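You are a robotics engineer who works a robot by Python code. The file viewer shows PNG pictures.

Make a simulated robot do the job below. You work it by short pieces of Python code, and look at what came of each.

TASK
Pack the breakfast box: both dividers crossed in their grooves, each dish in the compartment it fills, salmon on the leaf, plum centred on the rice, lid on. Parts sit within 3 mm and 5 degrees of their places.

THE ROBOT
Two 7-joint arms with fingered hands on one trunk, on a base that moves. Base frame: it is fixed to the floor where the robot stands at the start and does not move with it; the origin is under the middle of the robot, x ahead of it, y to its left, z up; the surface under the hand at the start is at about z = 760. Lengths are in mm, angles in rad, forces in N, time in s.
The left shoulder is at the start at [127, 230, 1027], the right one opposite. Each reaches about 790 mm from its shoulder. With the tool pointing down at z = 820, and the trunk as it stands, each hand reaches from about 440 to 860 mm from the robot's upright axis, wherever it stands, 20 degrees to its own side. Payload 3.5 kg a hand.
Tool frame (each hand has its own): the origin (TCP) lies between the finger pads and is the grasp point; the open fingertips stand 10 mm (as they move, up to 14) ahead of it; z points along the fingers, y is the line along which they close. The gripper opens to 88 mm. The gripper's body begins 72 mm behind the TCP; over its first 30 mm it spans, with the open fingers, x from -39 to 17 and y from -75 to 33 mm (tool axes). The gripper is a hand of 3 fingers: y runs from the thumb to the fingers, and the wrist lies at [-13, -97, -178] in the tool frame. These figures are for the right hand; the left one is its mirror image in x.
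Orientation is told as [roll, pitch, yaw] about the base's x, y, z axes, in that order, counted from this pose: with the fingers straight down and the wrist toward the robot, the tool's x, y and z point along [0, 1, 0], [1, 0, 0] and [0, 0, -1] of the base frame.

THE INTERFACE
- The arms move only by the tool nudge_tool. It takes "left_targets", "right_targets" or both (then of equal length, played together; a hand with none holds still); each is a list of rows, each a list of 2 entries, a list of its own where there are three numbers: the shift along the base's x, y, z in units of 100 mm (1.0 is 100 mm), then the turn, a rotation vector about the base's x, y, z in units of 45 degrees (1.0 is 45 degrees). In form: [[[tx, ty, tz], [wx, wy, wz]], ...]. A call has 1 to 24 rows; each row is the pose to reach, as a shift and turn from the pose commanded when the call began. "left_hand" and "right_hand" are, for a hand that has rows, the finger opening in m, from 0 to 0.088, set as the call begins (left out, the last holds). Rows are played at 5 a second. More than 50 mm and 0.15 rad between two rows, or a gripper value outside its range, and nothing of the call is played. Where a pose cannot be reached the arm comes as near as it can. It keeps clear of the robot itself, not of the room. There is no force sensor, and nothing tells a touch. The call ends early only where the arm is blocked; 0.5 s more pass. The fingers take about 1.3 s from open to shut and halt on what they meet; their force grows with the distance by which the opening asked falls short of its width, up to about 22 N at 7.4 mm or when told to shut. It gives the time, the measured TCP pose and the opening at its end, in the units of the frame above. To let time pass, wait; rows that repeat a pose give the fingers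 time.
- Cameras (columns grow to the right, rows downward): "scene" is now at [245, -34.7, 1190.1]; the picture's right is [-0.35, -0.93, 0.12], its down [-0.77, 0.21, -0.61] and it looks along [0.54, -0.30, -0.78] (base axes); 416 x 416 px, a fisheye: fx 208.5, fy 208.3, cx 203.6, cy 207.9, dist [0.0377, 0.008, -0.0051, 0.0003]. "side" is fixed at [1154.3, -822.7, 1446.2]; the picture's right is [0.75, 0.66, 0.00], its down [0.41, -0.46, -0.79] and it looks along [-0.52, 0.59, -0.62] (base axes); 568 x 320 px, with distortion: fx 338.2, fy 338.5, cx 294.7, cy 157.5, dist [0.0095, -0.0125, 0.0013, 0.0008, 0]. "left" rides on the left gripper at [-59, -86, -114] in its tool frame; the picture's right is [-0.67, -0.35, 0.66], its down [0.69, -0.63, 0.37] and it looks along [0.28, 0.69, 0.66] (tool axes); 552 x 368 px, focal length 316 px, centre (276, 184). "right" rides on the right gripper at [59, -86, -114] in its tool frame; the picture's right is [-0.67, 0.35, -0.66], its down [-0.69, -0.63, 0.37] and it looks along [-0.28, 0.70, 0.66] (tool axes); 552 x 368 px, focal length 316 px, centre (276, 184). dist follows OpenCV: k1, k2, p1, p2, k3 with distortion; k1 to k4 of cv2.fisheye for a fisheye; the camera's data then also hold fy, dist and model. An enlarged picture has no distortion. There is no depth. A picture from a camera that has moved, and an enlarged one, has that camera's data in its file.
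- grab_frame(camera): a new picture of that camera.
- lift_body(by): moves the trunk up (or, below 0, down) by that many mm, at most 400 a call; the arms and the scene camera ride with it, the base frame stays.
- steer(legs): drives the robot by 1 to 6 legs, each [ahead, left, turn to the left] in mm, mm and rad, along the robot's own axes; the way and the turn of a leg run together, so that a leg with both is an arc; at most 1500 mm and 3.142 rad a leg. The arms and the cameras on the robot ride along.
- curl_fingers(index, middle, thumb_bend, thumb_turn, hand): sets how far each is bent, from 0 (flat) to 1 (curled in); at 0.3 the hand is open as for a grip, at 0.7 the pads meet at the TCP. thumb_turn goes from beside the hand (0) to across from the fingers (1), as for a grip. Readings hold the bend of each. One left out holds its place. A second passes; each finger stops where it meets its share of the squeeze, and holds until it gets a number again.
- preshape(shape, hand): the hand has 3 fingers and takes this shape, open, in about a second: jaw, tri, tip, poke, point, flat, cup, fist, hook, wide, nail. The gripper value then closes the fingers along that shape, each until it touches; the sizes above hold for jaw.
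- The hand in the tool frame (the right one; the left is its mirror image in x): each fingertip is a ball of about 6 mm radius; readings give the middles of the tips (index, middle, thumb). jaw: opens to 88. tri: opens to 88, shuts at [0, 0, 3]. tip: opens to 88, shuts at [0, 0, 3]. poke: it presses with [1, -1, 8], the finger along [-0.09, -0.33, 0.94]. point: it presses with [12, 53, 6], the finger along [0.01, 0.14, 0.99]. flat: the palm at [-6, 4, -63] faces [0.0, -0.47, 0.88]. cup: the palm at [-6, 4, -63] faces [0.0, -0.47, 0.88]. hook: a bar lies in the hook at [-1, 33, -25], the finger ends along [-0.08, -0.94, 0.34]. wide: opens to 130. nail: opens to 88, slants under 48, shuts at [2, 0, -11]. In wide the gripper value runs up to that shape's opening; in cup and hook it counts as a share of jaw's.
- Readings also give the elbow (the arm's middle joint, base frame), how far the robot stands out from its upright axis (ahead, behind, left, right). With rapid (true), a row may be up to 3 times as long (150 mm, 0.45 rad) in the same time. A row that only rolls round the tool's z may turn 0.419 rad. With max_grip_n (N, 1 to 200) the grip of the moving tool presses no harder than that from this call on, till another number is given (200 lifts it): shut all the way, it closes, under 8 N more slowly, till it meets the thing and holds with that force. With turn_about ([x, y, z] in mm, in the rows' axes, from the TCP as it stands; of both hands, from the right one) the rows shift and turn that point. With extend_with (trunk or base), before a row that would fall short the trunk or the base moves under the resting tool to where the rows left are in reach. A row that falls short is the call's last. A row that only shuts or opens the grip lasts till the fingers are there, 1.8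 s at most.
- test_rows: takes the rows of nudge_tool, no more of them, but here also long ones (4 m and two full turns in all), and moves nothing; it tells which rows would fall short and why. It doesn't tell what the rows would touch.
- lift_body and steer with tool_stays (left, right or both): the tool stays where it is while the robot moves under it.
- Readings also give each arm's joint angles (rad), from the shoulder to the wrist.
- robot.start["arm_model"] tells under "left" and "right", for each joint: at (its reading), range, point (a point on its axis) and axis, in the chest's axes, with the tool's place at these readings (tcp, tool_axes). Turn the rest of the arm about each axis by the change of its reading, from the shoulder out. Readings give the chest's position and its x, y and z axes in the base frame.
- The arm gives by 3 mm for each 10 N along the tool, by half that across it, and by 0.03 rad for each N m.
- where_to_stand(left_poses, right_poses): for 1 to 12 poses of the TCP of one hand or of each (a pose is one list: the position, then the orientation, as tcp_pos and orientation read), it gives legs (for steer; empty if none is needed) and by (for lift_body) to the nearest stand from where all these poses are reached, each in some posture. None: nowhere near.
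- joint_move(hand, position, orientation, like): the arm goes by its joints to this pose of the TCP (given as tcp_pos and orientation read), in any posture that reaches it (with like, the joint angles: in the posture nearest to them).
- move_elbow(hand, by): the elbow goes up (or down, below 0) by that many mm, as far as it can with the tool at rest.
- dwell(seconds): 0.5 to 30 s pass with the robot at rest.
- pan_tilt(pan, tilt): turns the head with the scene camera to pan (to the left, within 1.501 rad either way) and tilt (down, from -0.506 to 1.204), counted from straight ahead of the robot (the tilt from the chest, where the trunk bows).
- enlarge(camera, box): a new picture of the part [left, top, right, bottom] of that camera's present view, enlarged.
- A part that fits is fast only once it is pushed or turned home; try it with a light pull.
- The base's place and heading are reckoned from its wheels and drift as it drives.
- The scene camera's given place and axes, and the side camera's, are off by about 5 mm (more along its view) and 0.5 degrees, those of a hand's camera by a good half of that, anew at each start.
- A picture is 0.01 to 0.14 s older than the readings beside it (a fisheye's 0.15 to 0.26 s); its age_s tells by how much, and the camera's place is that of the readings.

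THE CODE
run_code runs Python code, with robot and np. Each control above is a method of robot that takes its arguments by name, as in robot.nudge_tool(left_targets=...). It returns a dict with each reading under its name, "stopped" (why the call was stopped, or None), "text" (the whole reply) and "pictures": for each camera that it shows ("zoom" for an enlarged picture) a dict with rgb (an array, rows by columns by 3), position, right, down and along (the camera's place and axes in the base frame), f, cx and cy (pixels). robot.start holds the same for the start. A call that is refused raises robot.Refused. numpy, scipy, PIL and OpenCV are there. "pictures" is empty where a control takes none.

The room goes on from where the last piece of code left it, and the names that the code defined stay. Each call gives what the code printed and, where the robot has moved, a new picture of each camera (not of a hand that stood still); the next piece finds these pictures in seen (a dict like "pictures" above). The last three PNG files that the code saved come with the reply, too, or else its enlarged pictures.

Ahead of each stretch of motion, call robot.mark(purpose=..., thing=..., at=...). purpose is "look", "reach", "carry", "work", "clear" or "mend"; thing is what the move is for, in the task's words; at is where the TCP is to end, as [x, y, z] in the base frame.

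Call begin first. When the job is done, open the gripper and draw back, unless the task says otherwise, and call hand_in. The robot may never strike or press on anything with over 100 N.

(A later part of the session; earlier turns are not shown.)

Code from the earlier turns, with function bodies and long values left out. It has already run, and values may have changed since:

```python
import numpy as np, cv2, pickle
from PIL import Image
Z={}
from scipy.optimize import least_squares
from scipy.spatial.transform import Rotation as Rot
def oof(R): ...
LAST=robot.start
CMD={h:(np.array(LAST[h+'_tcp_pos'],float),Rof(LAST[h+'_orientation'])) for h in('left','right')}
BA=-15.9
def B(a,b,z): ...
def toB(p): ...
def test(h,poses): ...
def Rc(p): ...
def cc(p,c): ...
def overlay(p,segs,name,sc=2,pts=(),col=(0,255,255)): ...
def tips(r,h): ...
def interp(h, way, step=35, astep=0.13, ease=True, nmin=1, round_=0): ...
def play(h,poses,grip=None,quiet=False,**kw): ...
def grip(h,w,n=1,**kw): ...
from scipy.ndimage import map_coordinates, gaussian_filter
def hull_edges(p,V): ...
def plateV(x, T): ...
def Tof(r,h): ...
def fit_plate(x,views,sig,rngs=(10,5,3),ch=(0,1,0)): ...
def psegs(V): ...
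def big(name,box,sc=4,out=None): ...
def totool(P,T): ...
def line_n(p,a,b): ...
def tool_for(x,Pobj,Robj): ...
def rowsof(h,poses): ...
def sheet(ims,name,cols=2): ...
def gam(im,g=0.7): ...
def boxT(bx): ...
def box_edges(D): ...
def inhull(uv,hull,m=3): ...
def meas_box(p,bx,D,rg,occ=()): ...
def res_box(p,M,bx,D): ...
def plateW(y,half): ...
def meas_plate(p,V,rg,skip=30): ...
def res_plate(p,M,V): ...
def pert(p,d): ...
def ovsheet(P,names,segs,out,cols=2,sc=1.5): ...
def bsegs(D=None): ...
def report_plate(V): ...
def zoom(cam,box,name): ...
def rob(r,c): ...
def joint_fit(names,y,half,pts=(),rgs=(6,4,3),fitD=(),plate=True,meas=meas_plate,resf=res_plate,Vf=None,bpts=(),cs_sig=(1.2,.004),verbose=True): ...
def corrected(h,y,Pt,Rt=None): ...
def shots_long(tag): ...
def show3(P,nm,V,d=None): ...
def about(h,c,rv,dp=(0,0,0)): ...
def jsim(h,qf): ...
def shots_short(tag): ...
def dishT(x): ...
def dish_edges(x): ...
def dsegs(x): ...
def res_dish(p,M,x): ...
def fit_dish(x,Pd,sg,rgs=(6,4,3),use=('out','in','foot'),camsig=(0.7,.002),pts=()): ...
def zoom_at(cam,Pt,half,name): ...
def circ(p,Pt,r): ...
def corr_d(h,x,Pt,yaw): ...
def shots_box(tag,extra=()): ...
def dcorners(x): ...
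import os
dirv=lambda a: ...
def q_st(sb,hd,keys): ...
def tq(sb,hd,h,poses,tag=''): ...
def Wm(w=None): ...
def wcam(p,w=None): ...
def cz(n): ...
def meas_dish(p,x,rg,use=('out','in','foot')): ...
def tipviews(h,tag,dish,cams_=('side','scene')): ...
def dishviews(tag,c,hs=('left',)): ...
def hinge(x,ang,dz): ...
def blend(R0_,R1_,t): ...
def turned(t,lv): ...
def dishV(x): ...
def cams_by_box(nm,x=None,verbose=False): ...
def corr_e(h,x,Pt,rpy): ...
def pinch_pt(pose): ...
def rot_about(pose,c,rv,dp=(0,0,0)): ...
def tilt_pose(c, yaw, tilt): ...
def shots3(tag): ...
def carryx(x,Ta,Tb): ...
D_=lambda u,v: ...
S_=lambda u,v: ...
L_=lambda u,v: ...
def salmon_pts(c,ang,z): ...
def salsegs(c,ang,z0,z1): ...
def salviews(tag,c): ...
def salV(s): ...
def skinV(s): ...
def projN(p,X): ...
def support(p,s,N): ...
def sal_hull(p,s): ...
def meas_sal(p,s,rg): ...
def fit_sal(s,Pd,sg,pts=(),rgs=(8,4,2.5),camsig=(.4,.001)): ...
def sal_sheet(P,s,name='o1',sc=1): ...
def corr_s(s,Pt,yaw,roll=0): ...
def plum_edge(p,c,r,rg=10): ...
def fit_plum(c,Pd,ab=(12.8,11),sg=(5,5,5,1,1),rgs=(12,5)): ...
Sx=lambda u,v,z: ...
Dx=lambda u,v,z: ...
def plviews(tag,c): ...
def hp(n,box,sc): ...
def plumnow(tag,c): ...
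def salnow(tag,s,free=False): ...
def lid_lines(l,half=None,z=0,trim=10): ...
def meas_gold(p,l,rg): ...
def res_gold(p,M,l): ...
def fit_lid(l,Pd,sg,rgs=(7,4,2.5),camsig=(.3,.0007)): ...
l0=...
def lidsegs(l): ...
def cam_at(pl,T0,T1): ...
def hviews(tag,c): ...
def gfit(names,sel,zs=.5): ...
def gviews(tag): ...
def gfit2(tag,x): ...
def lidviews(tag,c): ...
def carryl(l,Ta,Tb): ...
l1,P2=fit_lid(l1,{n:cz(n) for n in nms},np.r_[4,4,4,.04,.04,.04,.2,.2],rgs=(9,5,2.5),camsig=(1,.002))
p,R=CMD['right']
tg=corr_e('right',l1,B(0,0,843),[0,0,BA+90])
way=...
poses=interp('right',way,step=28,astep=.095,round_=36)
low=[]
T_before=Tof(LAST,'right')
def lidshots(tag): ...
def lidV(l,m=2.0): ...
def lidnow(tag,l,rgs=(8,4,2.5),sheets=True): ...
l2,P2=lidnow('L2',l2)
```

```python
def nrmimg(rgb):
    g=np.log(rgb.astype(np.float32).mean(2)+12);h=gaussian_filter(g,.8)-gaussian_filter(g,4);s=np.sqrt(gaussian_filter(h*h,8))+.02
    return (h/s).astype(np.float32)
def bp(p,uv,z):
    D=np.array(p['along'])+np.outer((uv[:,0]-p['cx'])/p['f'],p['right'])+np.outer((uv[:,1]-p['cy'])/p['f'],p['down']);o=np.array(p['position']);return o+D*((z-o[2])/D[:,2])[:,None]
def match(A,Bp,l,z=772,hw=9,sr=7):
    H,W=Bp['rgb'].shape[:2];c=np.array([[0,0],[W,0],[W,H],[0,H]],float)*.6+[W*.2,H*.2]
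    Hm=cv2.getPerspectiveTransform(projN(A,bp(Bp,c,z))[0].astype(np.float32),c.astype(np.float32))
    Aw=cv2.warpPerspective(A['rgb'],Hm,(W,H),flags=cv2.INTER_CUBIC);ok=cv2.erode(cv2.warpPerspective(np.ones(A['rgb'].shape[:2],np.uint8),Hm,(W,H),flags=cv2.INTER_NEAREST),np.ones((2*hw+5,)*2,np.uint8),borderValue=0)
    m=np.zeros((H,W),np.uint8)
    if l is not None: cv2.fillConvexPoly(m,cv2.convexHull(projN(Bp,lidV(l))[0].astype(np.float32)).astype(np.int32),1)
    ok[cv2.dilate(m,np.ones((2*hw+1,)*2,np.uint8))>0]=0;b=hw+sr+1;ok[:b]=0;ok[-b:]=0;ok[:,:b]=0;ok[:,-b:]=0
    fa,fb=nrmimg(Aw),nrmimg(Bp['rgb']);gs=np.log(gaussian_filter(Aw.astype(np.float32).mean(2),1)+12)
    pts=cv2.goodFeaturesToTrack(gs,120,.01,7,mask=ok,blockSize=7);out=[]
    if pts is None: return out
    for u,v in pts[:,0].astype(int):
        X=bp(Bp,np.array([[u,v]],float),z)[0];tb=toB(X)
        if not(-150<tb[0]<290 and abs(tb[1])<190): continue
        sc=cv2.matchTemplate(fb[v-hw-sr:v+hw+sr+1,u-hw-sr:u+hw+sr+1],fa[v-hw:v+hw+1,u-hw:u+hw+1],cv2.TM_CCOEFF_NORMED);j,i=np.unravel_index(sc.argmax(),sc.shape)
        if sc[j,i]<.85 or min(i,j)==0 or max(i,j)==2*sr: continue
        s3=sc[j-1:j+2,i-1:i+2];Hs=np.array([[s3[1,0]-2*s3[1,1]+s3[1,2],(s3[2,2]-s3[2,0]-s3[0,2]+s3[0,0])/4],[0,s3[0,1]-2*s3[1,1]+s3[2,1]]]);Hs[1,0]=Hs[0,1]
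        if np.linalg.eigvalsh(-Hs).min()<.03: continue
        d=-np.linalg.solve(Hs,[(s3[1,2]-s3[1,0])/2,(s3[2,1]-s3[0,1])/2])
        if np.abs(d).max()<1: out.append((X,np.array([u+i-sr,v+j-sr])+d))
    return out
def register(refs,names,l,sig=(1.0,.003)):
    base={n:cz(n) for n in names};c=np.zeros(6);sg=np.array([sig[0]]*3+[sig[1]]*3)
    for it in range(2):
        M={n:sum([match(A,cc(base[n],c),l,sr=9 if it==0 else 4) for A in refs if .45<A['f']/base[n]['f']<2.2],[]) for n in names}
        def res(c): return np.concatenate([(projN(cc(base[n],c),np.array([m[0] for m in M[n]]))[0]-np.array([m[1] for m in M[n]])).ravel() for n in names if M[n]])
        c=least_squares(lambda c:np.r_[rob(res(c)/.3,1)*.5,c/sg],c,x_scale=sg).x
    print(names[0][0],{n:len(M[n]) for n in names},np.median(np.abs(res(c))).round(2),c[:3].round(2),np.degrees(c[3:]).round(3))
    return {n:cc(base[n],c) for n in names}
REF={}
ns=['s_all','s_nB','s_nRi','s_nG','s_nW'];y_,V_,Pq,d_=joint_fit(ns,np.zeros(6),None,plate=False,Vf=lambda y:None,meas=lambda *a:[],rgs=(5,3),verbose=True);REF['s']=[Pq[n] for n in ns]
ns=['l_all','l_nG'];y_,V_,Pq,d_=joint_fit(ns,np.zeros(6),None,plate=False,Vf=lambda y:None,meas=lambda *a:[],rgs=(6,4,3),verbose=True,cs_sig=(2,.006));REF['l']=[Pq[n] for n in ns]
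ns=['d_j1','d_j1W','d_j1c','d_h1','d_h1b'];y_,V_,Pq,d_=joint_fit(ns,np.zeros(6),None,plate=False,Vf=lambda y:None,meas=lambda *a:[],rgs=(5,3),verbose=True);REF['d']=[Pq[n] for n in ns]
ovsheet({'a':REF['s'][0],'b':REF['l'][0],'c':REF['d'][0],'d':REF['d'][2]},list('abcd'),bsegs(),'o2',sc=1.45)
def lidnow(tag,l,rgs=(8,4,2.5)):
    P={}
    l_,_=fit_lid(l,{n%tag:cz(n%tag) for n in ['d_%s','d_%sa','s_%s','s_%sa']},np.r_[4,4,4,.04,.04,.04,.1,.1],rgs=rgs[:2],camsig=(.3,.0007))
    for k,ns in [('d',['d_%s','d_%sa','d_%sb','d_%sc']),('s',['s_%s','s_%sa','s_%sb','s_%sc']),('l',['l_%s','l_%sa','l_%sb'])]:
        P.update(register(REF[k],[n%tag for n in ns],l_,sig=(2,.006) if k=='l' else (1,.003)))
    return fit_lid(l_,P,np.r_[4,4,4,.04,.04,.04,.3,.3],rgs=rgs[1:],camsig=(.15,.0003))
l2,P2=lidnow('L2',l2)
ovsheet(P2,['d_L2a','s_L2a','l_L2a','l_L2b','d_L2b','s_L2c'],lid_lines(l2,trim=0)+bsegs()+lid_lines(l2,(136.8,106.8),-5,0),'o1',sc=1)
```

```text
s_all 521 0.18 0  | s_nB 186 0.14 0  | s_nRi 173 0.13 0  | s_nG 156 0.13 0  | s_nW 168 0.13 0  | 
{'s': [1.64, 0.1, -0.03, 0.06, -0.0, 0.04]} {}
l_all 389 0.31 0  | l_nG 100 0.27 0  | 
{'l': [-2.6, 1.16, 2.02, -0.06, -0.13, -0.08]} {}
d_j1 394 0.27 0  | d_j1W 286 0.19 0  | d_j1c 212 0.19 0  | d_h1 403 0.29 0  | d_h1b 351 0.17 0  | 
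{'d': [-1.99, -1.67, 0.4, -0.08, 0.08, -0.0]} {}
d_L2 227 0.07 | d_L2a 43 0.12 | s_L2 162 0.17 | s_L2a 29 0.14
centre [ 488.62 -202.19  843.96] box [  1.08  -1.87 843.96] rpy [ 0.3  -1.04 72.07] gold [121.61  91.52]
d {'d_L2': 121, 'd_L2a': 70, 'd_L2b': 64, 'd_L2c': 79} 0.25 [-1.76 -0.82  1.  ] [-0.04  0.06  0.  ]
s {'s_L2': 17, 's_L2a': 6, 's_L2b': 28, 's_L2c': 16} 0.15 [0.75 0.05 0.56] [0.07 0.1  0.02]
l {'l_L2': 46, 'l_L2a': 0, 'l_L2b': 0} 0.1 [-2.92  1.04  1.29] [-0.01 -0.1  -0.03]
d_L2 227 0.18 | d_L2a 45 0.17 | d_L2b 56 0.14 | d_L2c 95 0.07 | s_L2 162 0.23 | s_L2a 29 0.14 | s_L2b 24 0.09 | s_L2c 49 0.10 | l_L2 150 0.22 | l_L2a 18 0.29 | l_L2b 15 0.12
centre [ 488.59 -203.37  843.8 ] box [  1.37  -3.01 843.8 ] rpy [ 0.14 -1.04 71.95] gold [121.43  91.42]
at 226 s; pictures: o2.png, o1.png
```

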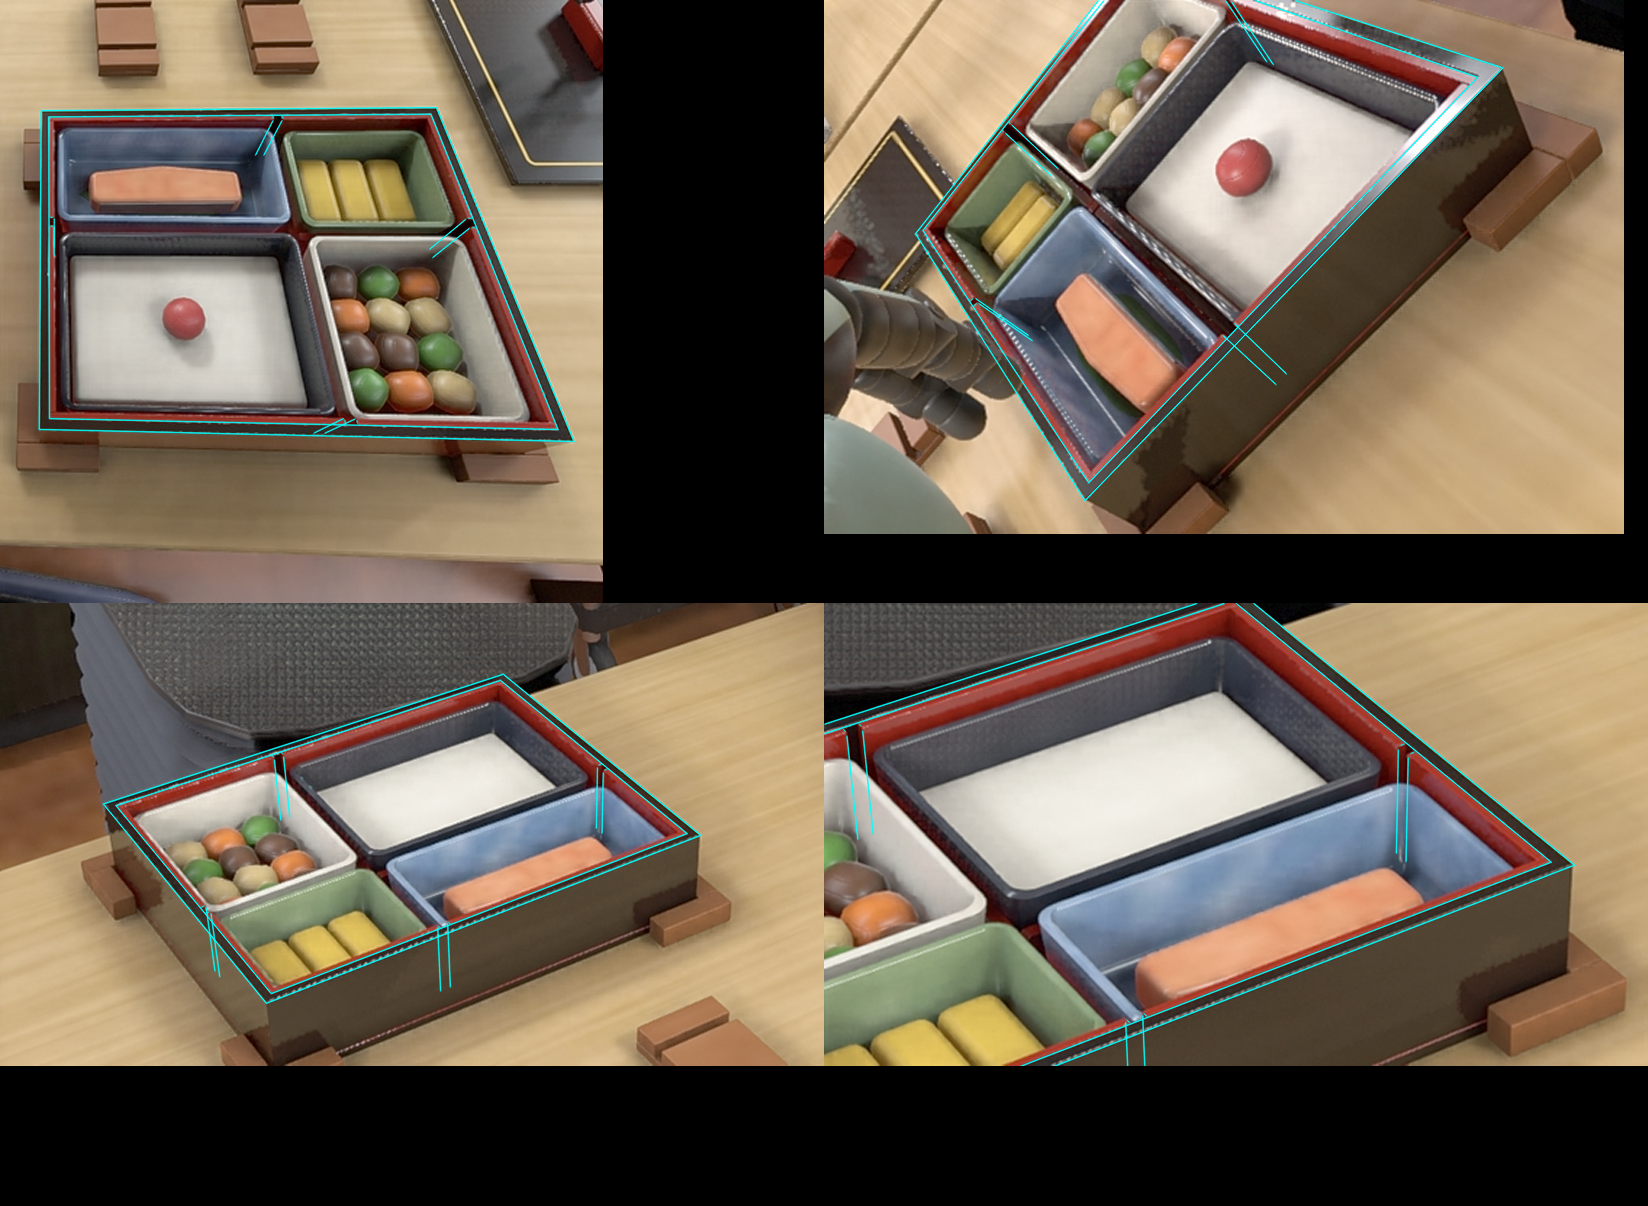

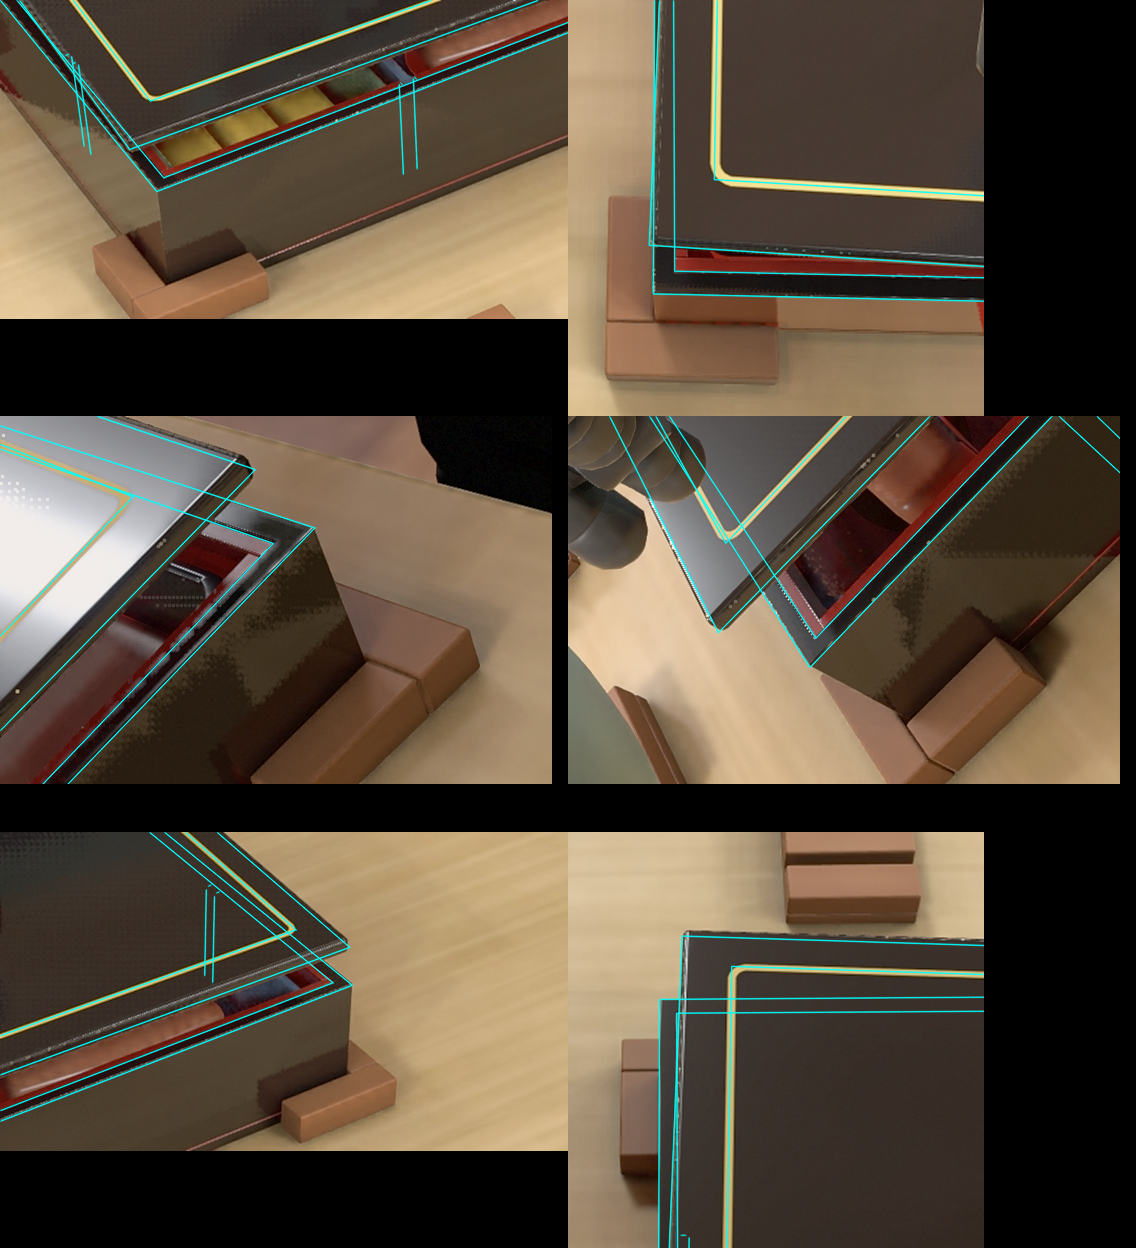

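```python
tg=corr_e('right',l2,B(0,0,828.5),[0,0,BA+90]);mid_=corr_e('right',l2,B(0,0,835),[0,0,BA+90])
T_before=Tof(LAST,'right')
r=play('right',interp('right',[mid_,tg],step=6,astep=.025)+[tg]*3)
l3=carryl(l2,T_before,Tof(LAST,'right'));print(toB(l3[:3]),Rot.from_rotvec(l3[3:6]).as_euler('xyz',degrees=True))
nms=lidshots('L3');l3,P2=lidnow('L3',l3)
sheet([gam(Z[n]['rgb'],.55) for n in ['d_L3a','s_L3a','l_L3a','l_L3b']],'o2')
```

```text
t 227.6 stopped None
right [487.2, -197.7, 844.0] [-3.44, -1.09, -18.51] open 14.1 q [2.85, 0.73, -2.4, 2.52, 1.23, -0.98, 2.63] tips [[7.3, 10.5, 2.2], [-9.0, 11.9, 2.1], [1.1, -11.5, 0.7]]
chest [195.5, 33.3, 1011.1] base [131.7, 58.8, -0.395]
[  2.24  -2.66 829.9 ] [-0.04  0.05 73.77]
d_L3 226 0.06 | d_L3a 60 0.10 | s_L3 171 0.16 | s_L3a 34 0.12
centre [ 488.78 -200.16  828.56] box [  0.67   0.13 828.56] rpy [ 0.09 -0.1  73.98] gold [121.47  91.47]
d {'d_L3': 87, 'd_L3a': 20, 'd_L3b': 45, 'd_L3c': 68} 0.18 [-1.14 -0.88  1.15] [-0.04  0.03  0.01]
s {'s_L3': 17, 's_L3a': 5, 's_L3b': 21, 's_L3c': 20} 0.13 [1.   0.24 0.53] [0.08 0.1  0.02]
l {'l_L3': 49, 'l_L3a': 0, 'l_L3b': 0} 0.08 [-2.58  0.94  1.69] [-0.   -0.14 -0.02]
d_L3 226 0.16 | d_L3a 62 0.28 | d_L3b 68 0.05 | d_L3c 107 0.08 | s_L3 170 0.22 | s_L3a 34 0.09 | s_L3b 18 0.12 | s_L3c 46 0.14 | l_L3 177 0.15 | l_L3a 28 0.38 | l_L3b 30 0.64
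centre [ 488.56 -201.49  828.18] box [  0.82  -1.21 828.18] rpy [-0.09 -0.03 73.88] gold [121.37  91.41]
at 228 s; pictures: scene, right, side, o2.png
```

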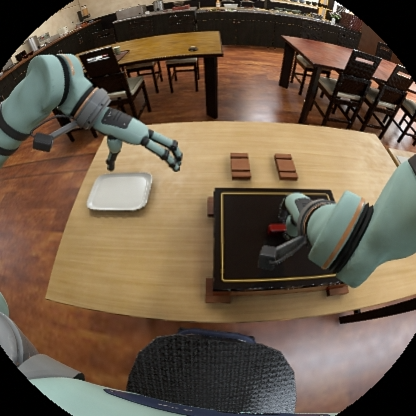

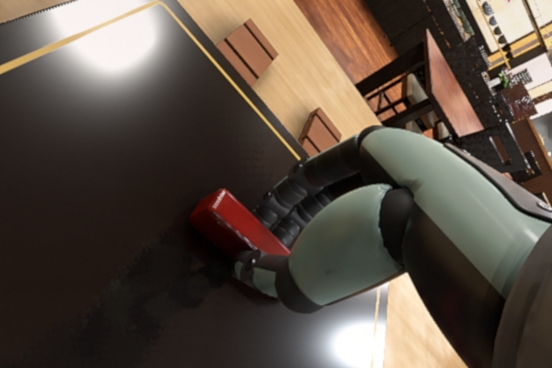

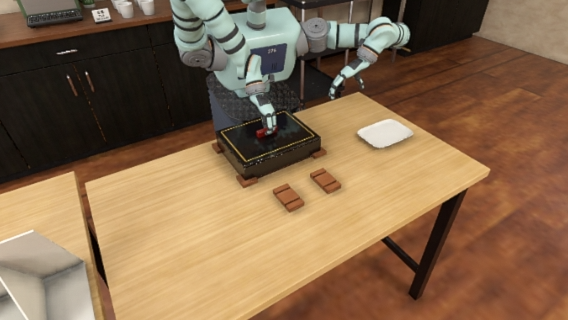

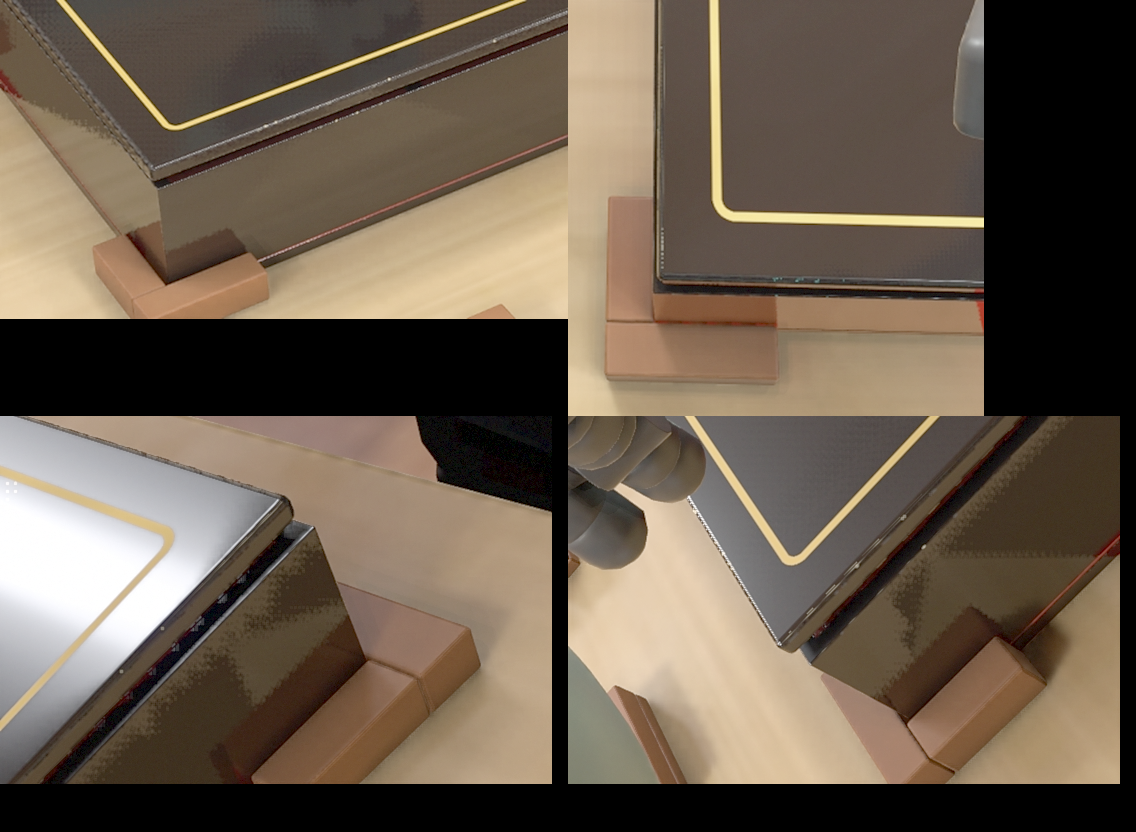

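```python
a_=corr_e('right',l3,B(0,0,827.5),[0,0,BA+90]);tg=corr_e('right',l3,B(0,0,823.5),[0,0,BA+90])
T_before=Tof(LAST,'right')
r=play('right',[a_,a_,((a_[0]+tg[0])/2,tg[1]),tg,tg,tg])
l4=carryl(l3,T_before,Tof(LAST,'right'));print(toB(l4[:3]),Rot.from_rotvec(l4[3:6]).as_euler('xyz',degrees=True))
nms=lidshots('L4');l4,P2=lidnow('L4',l4)
sheet([gam(Z[n]['rgb'],.55) for n in ['d_L4a','s_L4a','l_L4a','l_L4b']],'o2')
```

```text
t 228.9 stopped None
right [487.3, -194.9, 839.7] [-3.32, -1.09, -17.93] open 14.2 q [2.86, 0.7, -2.42, 2.52, 1.2, -0.96, 2.66] tips [[7.3, 10.5, 2.2], [-9.0, 11.9, 2.1], [1.1, -11.5, 0.7]]
chest [195.7, 33.4, 1010.7] base [131.7, 58.8, -0.395]
[  0.19   1.56 823.87] [-0.09 -0.15 74.45]
d_L4 225 0.07 | d_L4a 63 0.15 | s_L4 173 0.18 | s_L4a 35 0.12
centre [ 488.01 -198.08  824.98] box [ -0.64   1.92 824.98] rpy [ 0.16 -0.13 74.63] gold [121.44  91.47]
d {'d_L4': 87, 'd_L4a': 20, 'd_L4b': 47, 'd_L4c': 68} 0.19 [-1.09 -0.89  1.16] [-0.04  0.03  0.01]
s {'s_L4': 13, 's_L4a': 5, 's_L4b': 20, 's_L4c': 18} 0.13 [1.05 0.05 0.6 ] [0.07 0.1  0.02]
l {'l_L4': 50, 'l_L4a': 0, 'l_L4b': 0} 0.08 [-2.91  0.86  2.22] [-0.07 -0.06 -0.09]
d_L4 225 0.12 | d_L4a 66 0.29 | d_L4b 69 0.06 | d_L4c 108 0.09 | s_L4 173 0.22 | s_L4a 35 0.08 | s_L4b 16 0.01 | s_L4c 45 0.12 | l_L4 179 0.15 | l_L4a 31 0.36 | l_L4b 31 0.61
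centre [ 487.98 -199.63  824.63] box [ -0.24   0.42 824.63] rpy [-0.04 -0.   74.53] gold [121.42  91.4 ]
at 229 s; pictures: scene, right, side, o2.png
```

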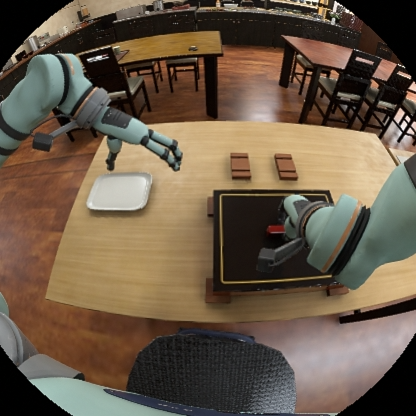

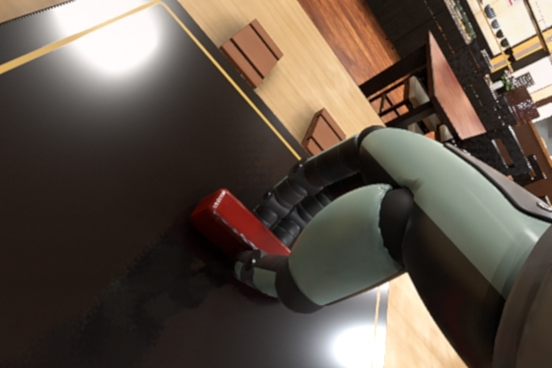

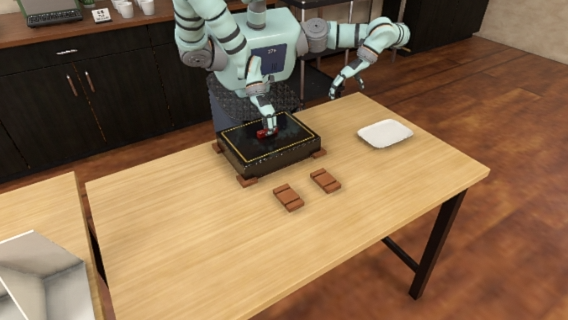

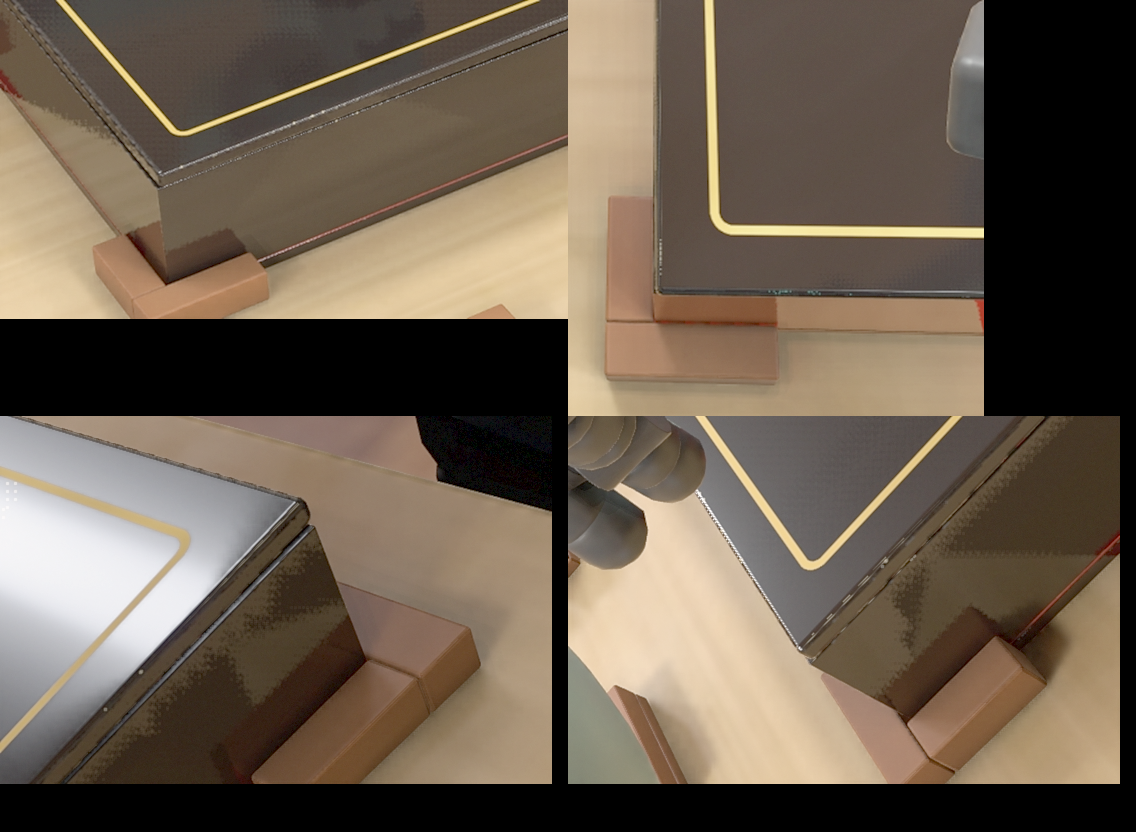

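```python
a_=corr_e('right',l4,B(0,0.2,824.4),[0,0,BA+90.1]);tg=corr_e('right',l4,B(0,0.2,820),[0,0,BA+90.1])
T_before=Tof(LAST,'right')
r=play('right',[a_,((a_[0]+tg[0])/2,tg[1]),tg,tg,tg])
l5=carryl(l4,T_before,Tof(LAST,'right'));print(toB(l5[:3]),Rot.from_rotvec(l5[3:6]).as_euler('xyz',degrees=True))
nms=lidshots('L5');l5,P2=lidnow('L5',l5)
sheet([gam(Z[n]['rgb'],.55) for n in ['d_L5a','s_L5a','l_L5a','l_L5b']],'o2')
```

```text
t 230.0 stopped None
right [486.3, -194.0, 838.3] [-3.38, -1.15, -18.45] open 15.0 q [2.87, 0.67, -2.44, 2.52, 1.18, -0.94, 2.7] tips [[7.3, 10.5, 2.2], [-7.5, 12.7, 1.9], [1.1, -11.5, 0.7]]
chest [193.7, 33.9, 1012.2] base [131.7, 58.7, -0.395]
[ -1.48   0.98 823.23] [-0.1   0.06 74.01]
d_L5 225 0.05 | d_L5a 63 0.13 | s_L5 176 0.18 | s_L5a 35 0.12
centre [ 487.94 -198.19  824.88] box [ -0.67   1.79 824.88] rpy [ 0.17 -0.11 74.64] gold [121.48  91.45]
d {'d_L5': 87, 'd_L5a': 19, 'd_L5b': 44, 'd_L5c': 68} 0.19 [-1.16 -0.91  1.16] [-0.04  0.03  0.01]
s {'s_L5': 11, 's_L5a': 5, 's_L5b': 20, 's_L5c': 20} 0.12 [0.74 0.11 0.62] [0.08 0.12 0.01]
l {'l_L5': 50, 'l_L5a': 0, 'l_L5b': 0} 0.07 [-2.89  1.04  1.77] [-0.07 -0.09 -0.11]
d_L5 225 0.13 | d_L5a 66 0.31 | d_L5b 69 0.10 | d_L5c 108 0.08 | s_L5 176 0.22 | s_L5a 35 0.08 | s_L5b 15 0.02 | s_L5c 45 0.04 | l_L5 179 0.08 | l_L5a 30 0.36 | l_L5b 31 0.28
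centre [ 487.98 -199.63  824.68] box [ -0.24   0.42 824.68] rpy [-0.04  0.02 74.54] gold [121.46  91.41]
at 230 s; pictures: scene, side, o2.png
```

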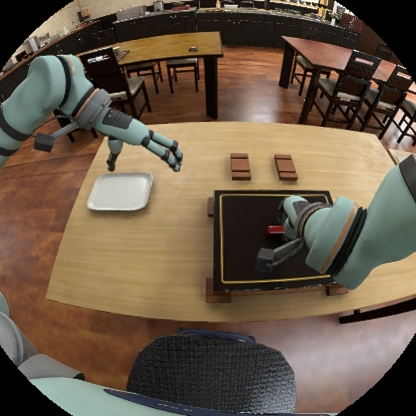

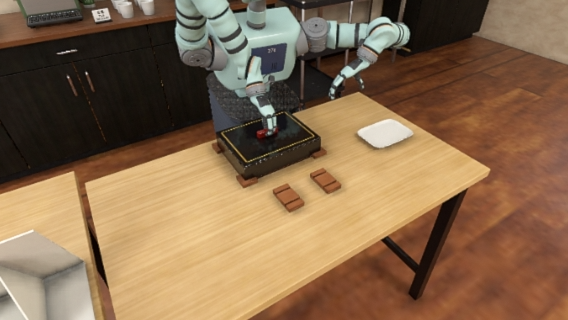

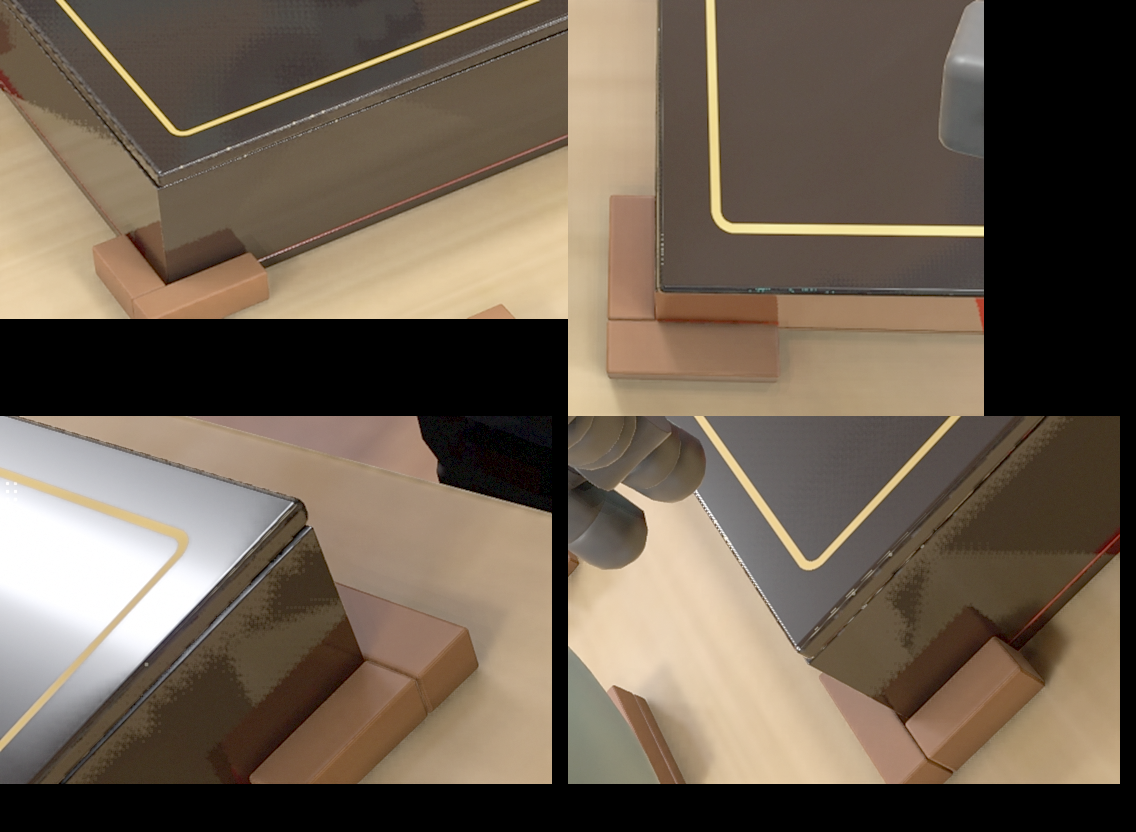

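```python
o,Rn=dishT(l5)
zoom_at('left',B(-107,137,820),16,'l_z1');zoom_at('left',B(107,137,820),16,'l_z2');zoom_at('side',B(107,-137,820),8,'d_z1');zoom_at('side',B(107,137,820),8,'d_z2')
def up(n,box,sc,g=.5):
    im=gam(Z[n]['rgb'],g)[box[1]:box[3],box[0]:box[2]];return np.array(Image.fromarray(im).resize((im.shape[1]*sc,im.shape[0]*sc),Image.BICUBIC))
sheet([up('l_z1',(196,104,356,264),4),up('l_z2',(196,104,356,264),4),up('d_z1',(204,80,364,240),4),up('d_z2',(204,80,364,240),4)],'o1')
sheet([up('l_L2a',(170,10,330,170),4),up('l_L3a',(200,40,360,200),4),up('l_L5a',(200,40,360,200),4),up('d_L2a',(90,90,250,250),4)],'o2')
for n,X in [('l_z1',B(-107,137,820)),('l_z2',B(107,137,820)),('d_z1',B(107,-137,820)),('d_z2',B(107,137,820)),('l_L5a',B(-107,137,820)),('d_L2a',B(107,-137,840))]:
    p_=cz(n);uv,_=projN(p_,np.array([X,X+[0,0,1]]));print(n,'px per mm of height (x4)',((uv[1]-uv[0])*4).round(2))
```

```text
l_z1 px per mm of height (x4) [-21.46 -52.27]
l_z2 px per mm of height (x4) [-39.62 -20.53]
d_z1 px per mm of height (x4) [ -1.97 -16.28]
d_z2 px per mm of height (x4) [  0.91 -15.56]
l_L5a px per mm of height (x4) [ -5.49 -13.36]
d_L2a px per mm of height (x4) [-1.06 -8.77]
at 230 s; pictures: o1.png, o2.png
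```

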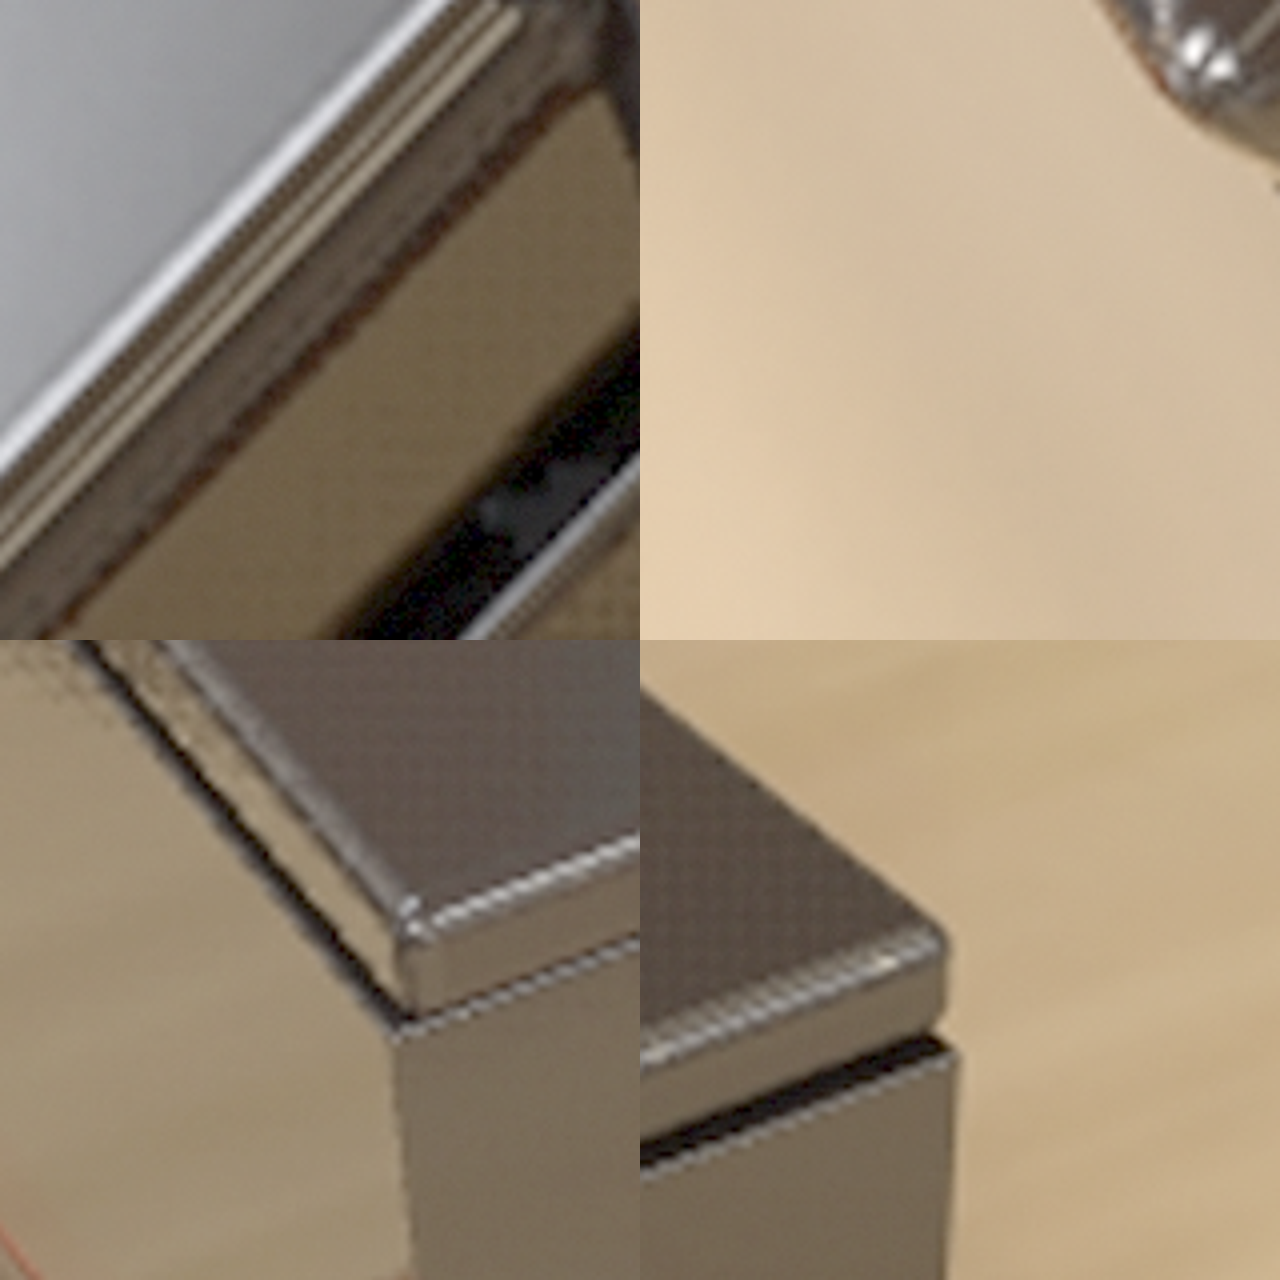

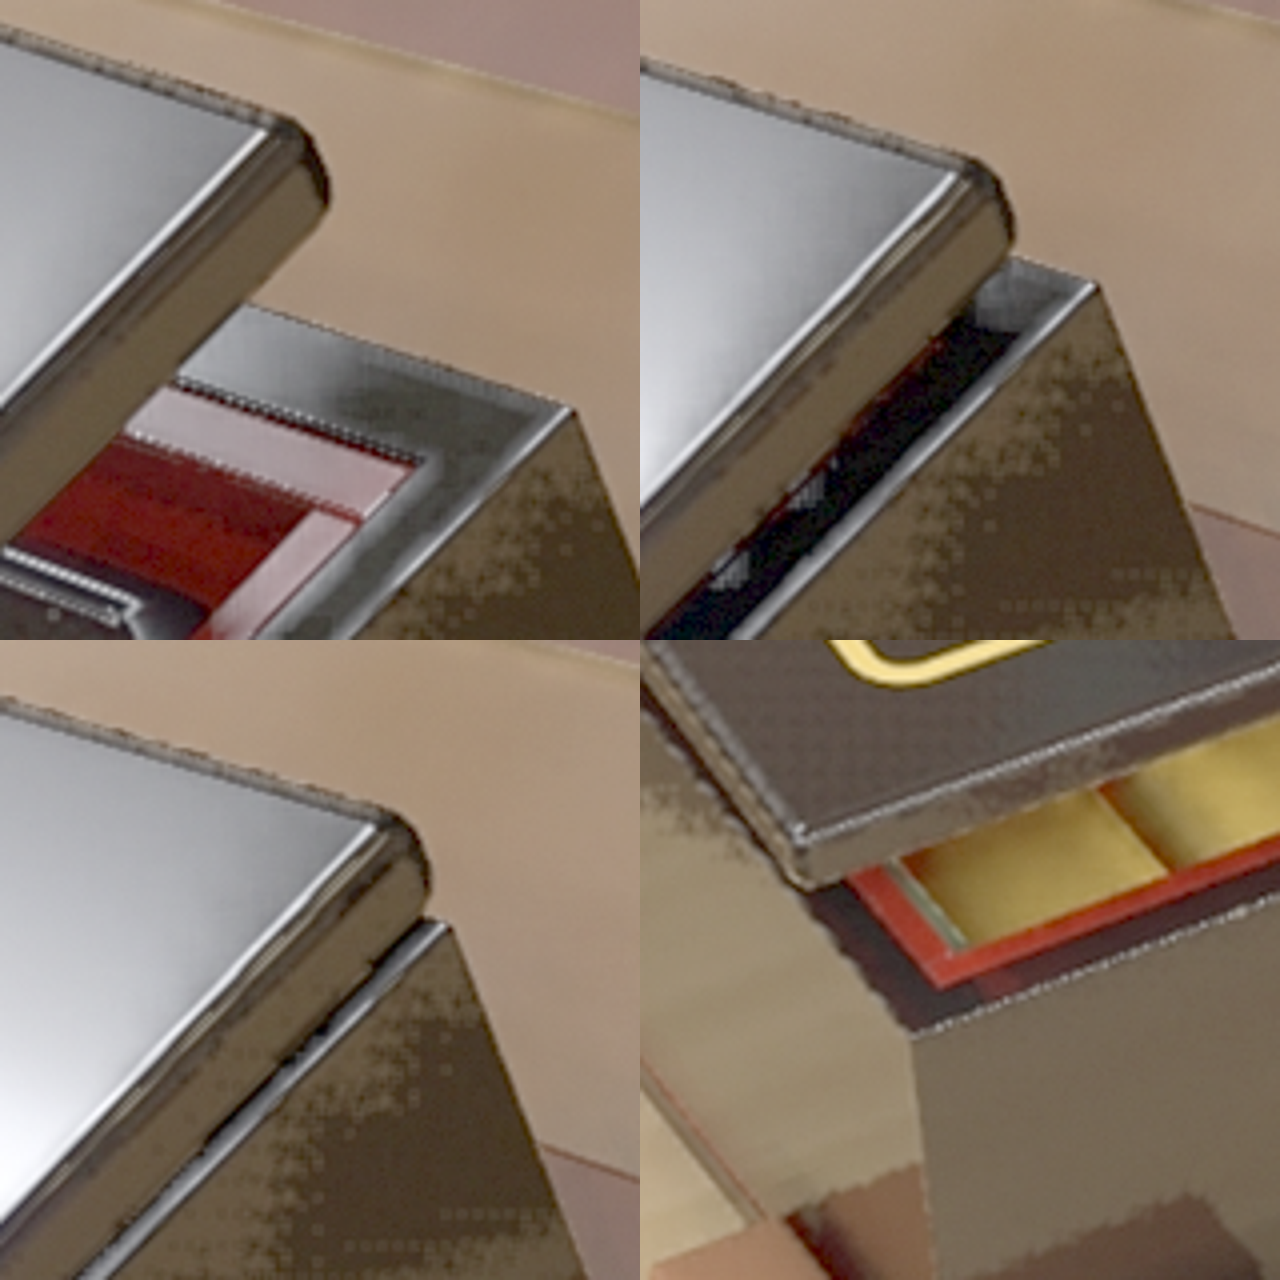

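```python
ns=['s_m6R','s_m6N','s_m6L','s_m6F','s_m6B','s_L0','s_La','d_m6','d_m6W','d_m6c','d_L0','d_La','d_Lb']
Pq=cams_by_box(ns,None)
lt=l0.copy();lt[6:8]=[121.43,91.42]
lt,Pq2=fit_lid(lt,{n:Pq[n] for n in ['s_L0','s_La','d_L0','d_La','d_Lb']},np.r_[5,5,3,.003,.003,.03,.1,.1],rgs=(5,2.5),camsig=(.3,.0006))
# slab thickness from the hover pictures: lower silhouette edge against the box interior
l2b,PL2=lidnow('L2',l2)
o,Rn=dishT(l2b);segs=[]
def edge_sil(p,l,half,r,th,side):
    # lower silhouette of a slab with rounded edge, along the left (+x of lid) side
    o,Rn=dishT(l);c=(np.array(p['position'])-o)@Rn
    ctr=np.array([half-r,-th+r]);v=ctr-np.array([c[0],c[2]]);v/=np.linalg.norm(v);n=np.array([-v[1],v[0]]);n=n if n[1]<0 else -n;q=ctr+r*n
    return (o+Rn@[q[0],-100,q[1]],o+Rn@[q[0],104,q[1]])
ims=[]
for th in (6,7,8):
    p_=dict(PL2['l_L2a']);p_['rgb']=gam(p_['rgb'],.55);overlay(p_,[edge_sil(p_,l2b,136.9,1.8,th,0)],'tmp',sc=3);ims.append(np.array(Image.open('tmp.png'))[60:500,400:900])
os.remove('tmp.png');Image.fromarray(np.hstack(ims)).save('o1.png')
```

```text
s_L0 181 0.10 | s_La 28 0.19 | d_L0 240 0.11 | d_La 23 0.30 | d_Lb 24 0.06
centre [ 605.99 -557.52  771.07] box [ 211.3  -311.45  771.07] rpy [ -0.04   0.   -15.94] gold [121.48  91.44]
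d_L2 227 0.05 | d_L2a 43 0.15 | s_L2 162 0.18 | s_L2a 29 0.16
centre [ 488.58 -202.1   844.03] box [  1.01  -1.79 844.03] rpy [ 0.31 -1.1  72.06] gold [121.48  91.47]
d {'d_L2': 121, 'd_L2a': 70, 'd_L2b': 64, 'd_L2c': 79} 0.25 [-1.76 -0.82  1.  ] [-0.04  0.06  0.  ]
s {'s_L2': 17, 's_L2a': 6, 's_L2b': 28, 's_L2c': 16} 0.15 [0.75 0.05 0.56] [0.07 0.1  0.02]
l {'l_L2': 46, 'l_L2a': 0, 'l_L2b': 0} 0.1 [-2.92  1.04  1.29] [-0.01 -0.1  -0.03]
d_L2 227 0.17 | d_L2a 45 0.18 | d_L2b 56 0.16 | d_L2c 95 0.06 | s_L2 162 0.23 | s_L2a 29 0.15 | s_L2b 24 0.09 | s_L2c 49 0.10 | l_L2 150 0.21 | l_L2a 18 0.28 | l_L2b 15 0.10
centre [ 488.59 -203.36  843.8 ] box [  1.37  -3.   843.8 ] rpy [ 0.15 -1.05 71.95] gold [121.42  91.42]
at 230 s; pictures: o1.png
```

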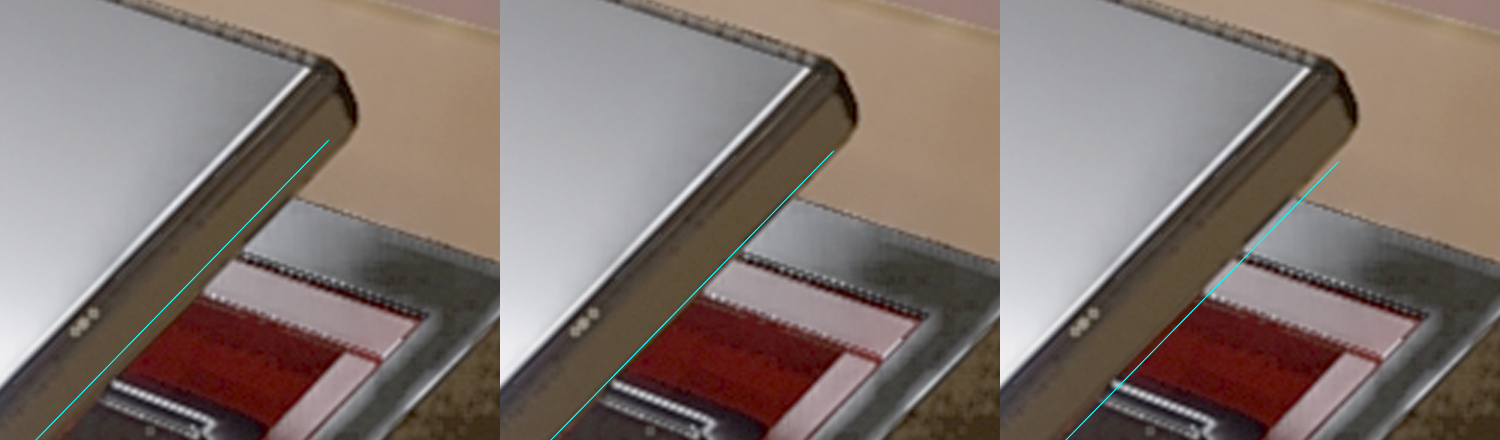

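```python
p,R=CMD['right']
robot.mark(purpose='work',thing='lid',at=(p+[0,0,-5]).tolist())
r=play('right',[(p+[0,0,-2.5],R),(p+[0,0,-5],R),(p+[0,0,-5],R),(p+[0,0,-5],R)])
print(CMD['right'][0],np.array(r['right_tcp_pos'])-CMD['right'][0])
nms=lidshots('L6');l6,P2=lidnow('L6',l5)
sheet([gam(Z[n]['rgb'],.55) for n in ['d_L6a','r_L6','l_L6a','l_L6b']],'o2')
```

```text
t 230.9 stopped None
right [485.4, -194.0, 837.0] [-3.44, -1.26, -18.51] open 15.1 q [2.83, 0.7, -2.41, 2.52, 1.2, -0.99, 2.68] tips [[5.3, 11.3, 2.3], [-7.5, 12.7, 1.9], [1.1, -11.5, 0.7]]
chest [193.3, 33.9, 1012.1] base [131.7, 58.7, -0.395]
[ 485.94 -195.6   828.8 ] [-0.54  1.6   8.2 ]
d_L6 225 0.05 | d_L6a 63 0.13 | s_L6 177 0.18 | s_L6a 35 0.13
centre [ 488.07 -198.06  824.88] box [ -0.59   1.95 824.88] rpy [ 0.16 -0.09 74.64] gold [121.51  91.46]
d {'d_L6': 87, 'd_L6a': 20, 'd_L6b': 46, 'd_L6c': 76} 0.19 [-1.16 -1.09  1.06] [-0.05  0.03  0.01]
s {'s_L6': 17, 's_L6a': 3, 's_L6b': 12, 's_L6c': 14} 0.15 [1.04 0.5  0.43] [ 0.11  0.11 -0.  ]
l {'l_L6': 48, 'l_L6a': 0, 'l_L6b': 0} 0.06 [-2.96  0.94  1.95] [-0.09 -0.08 -0.12]
d_L6 226 0.13 | d_L6a 66 0.25 | d_L6b 69 0.08 | d_L6c 108 0.10 | s_L6 177 0.22 | s_L6a 35 0.10 | s_L6b 14 0.02 | s_L6c 46 0.06 | l_L6 179 0.07 | l_L6a 30 0.31 | l_L6b 31 0.31
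centre [ 487.97 -199.64  824.6 ] box [ -0.26   0.4  824.6 ] rpy [-0.05  0.02 74.55] gold [121.45  91.43]
at 231 s; pictures: scene, side, o2.png
```

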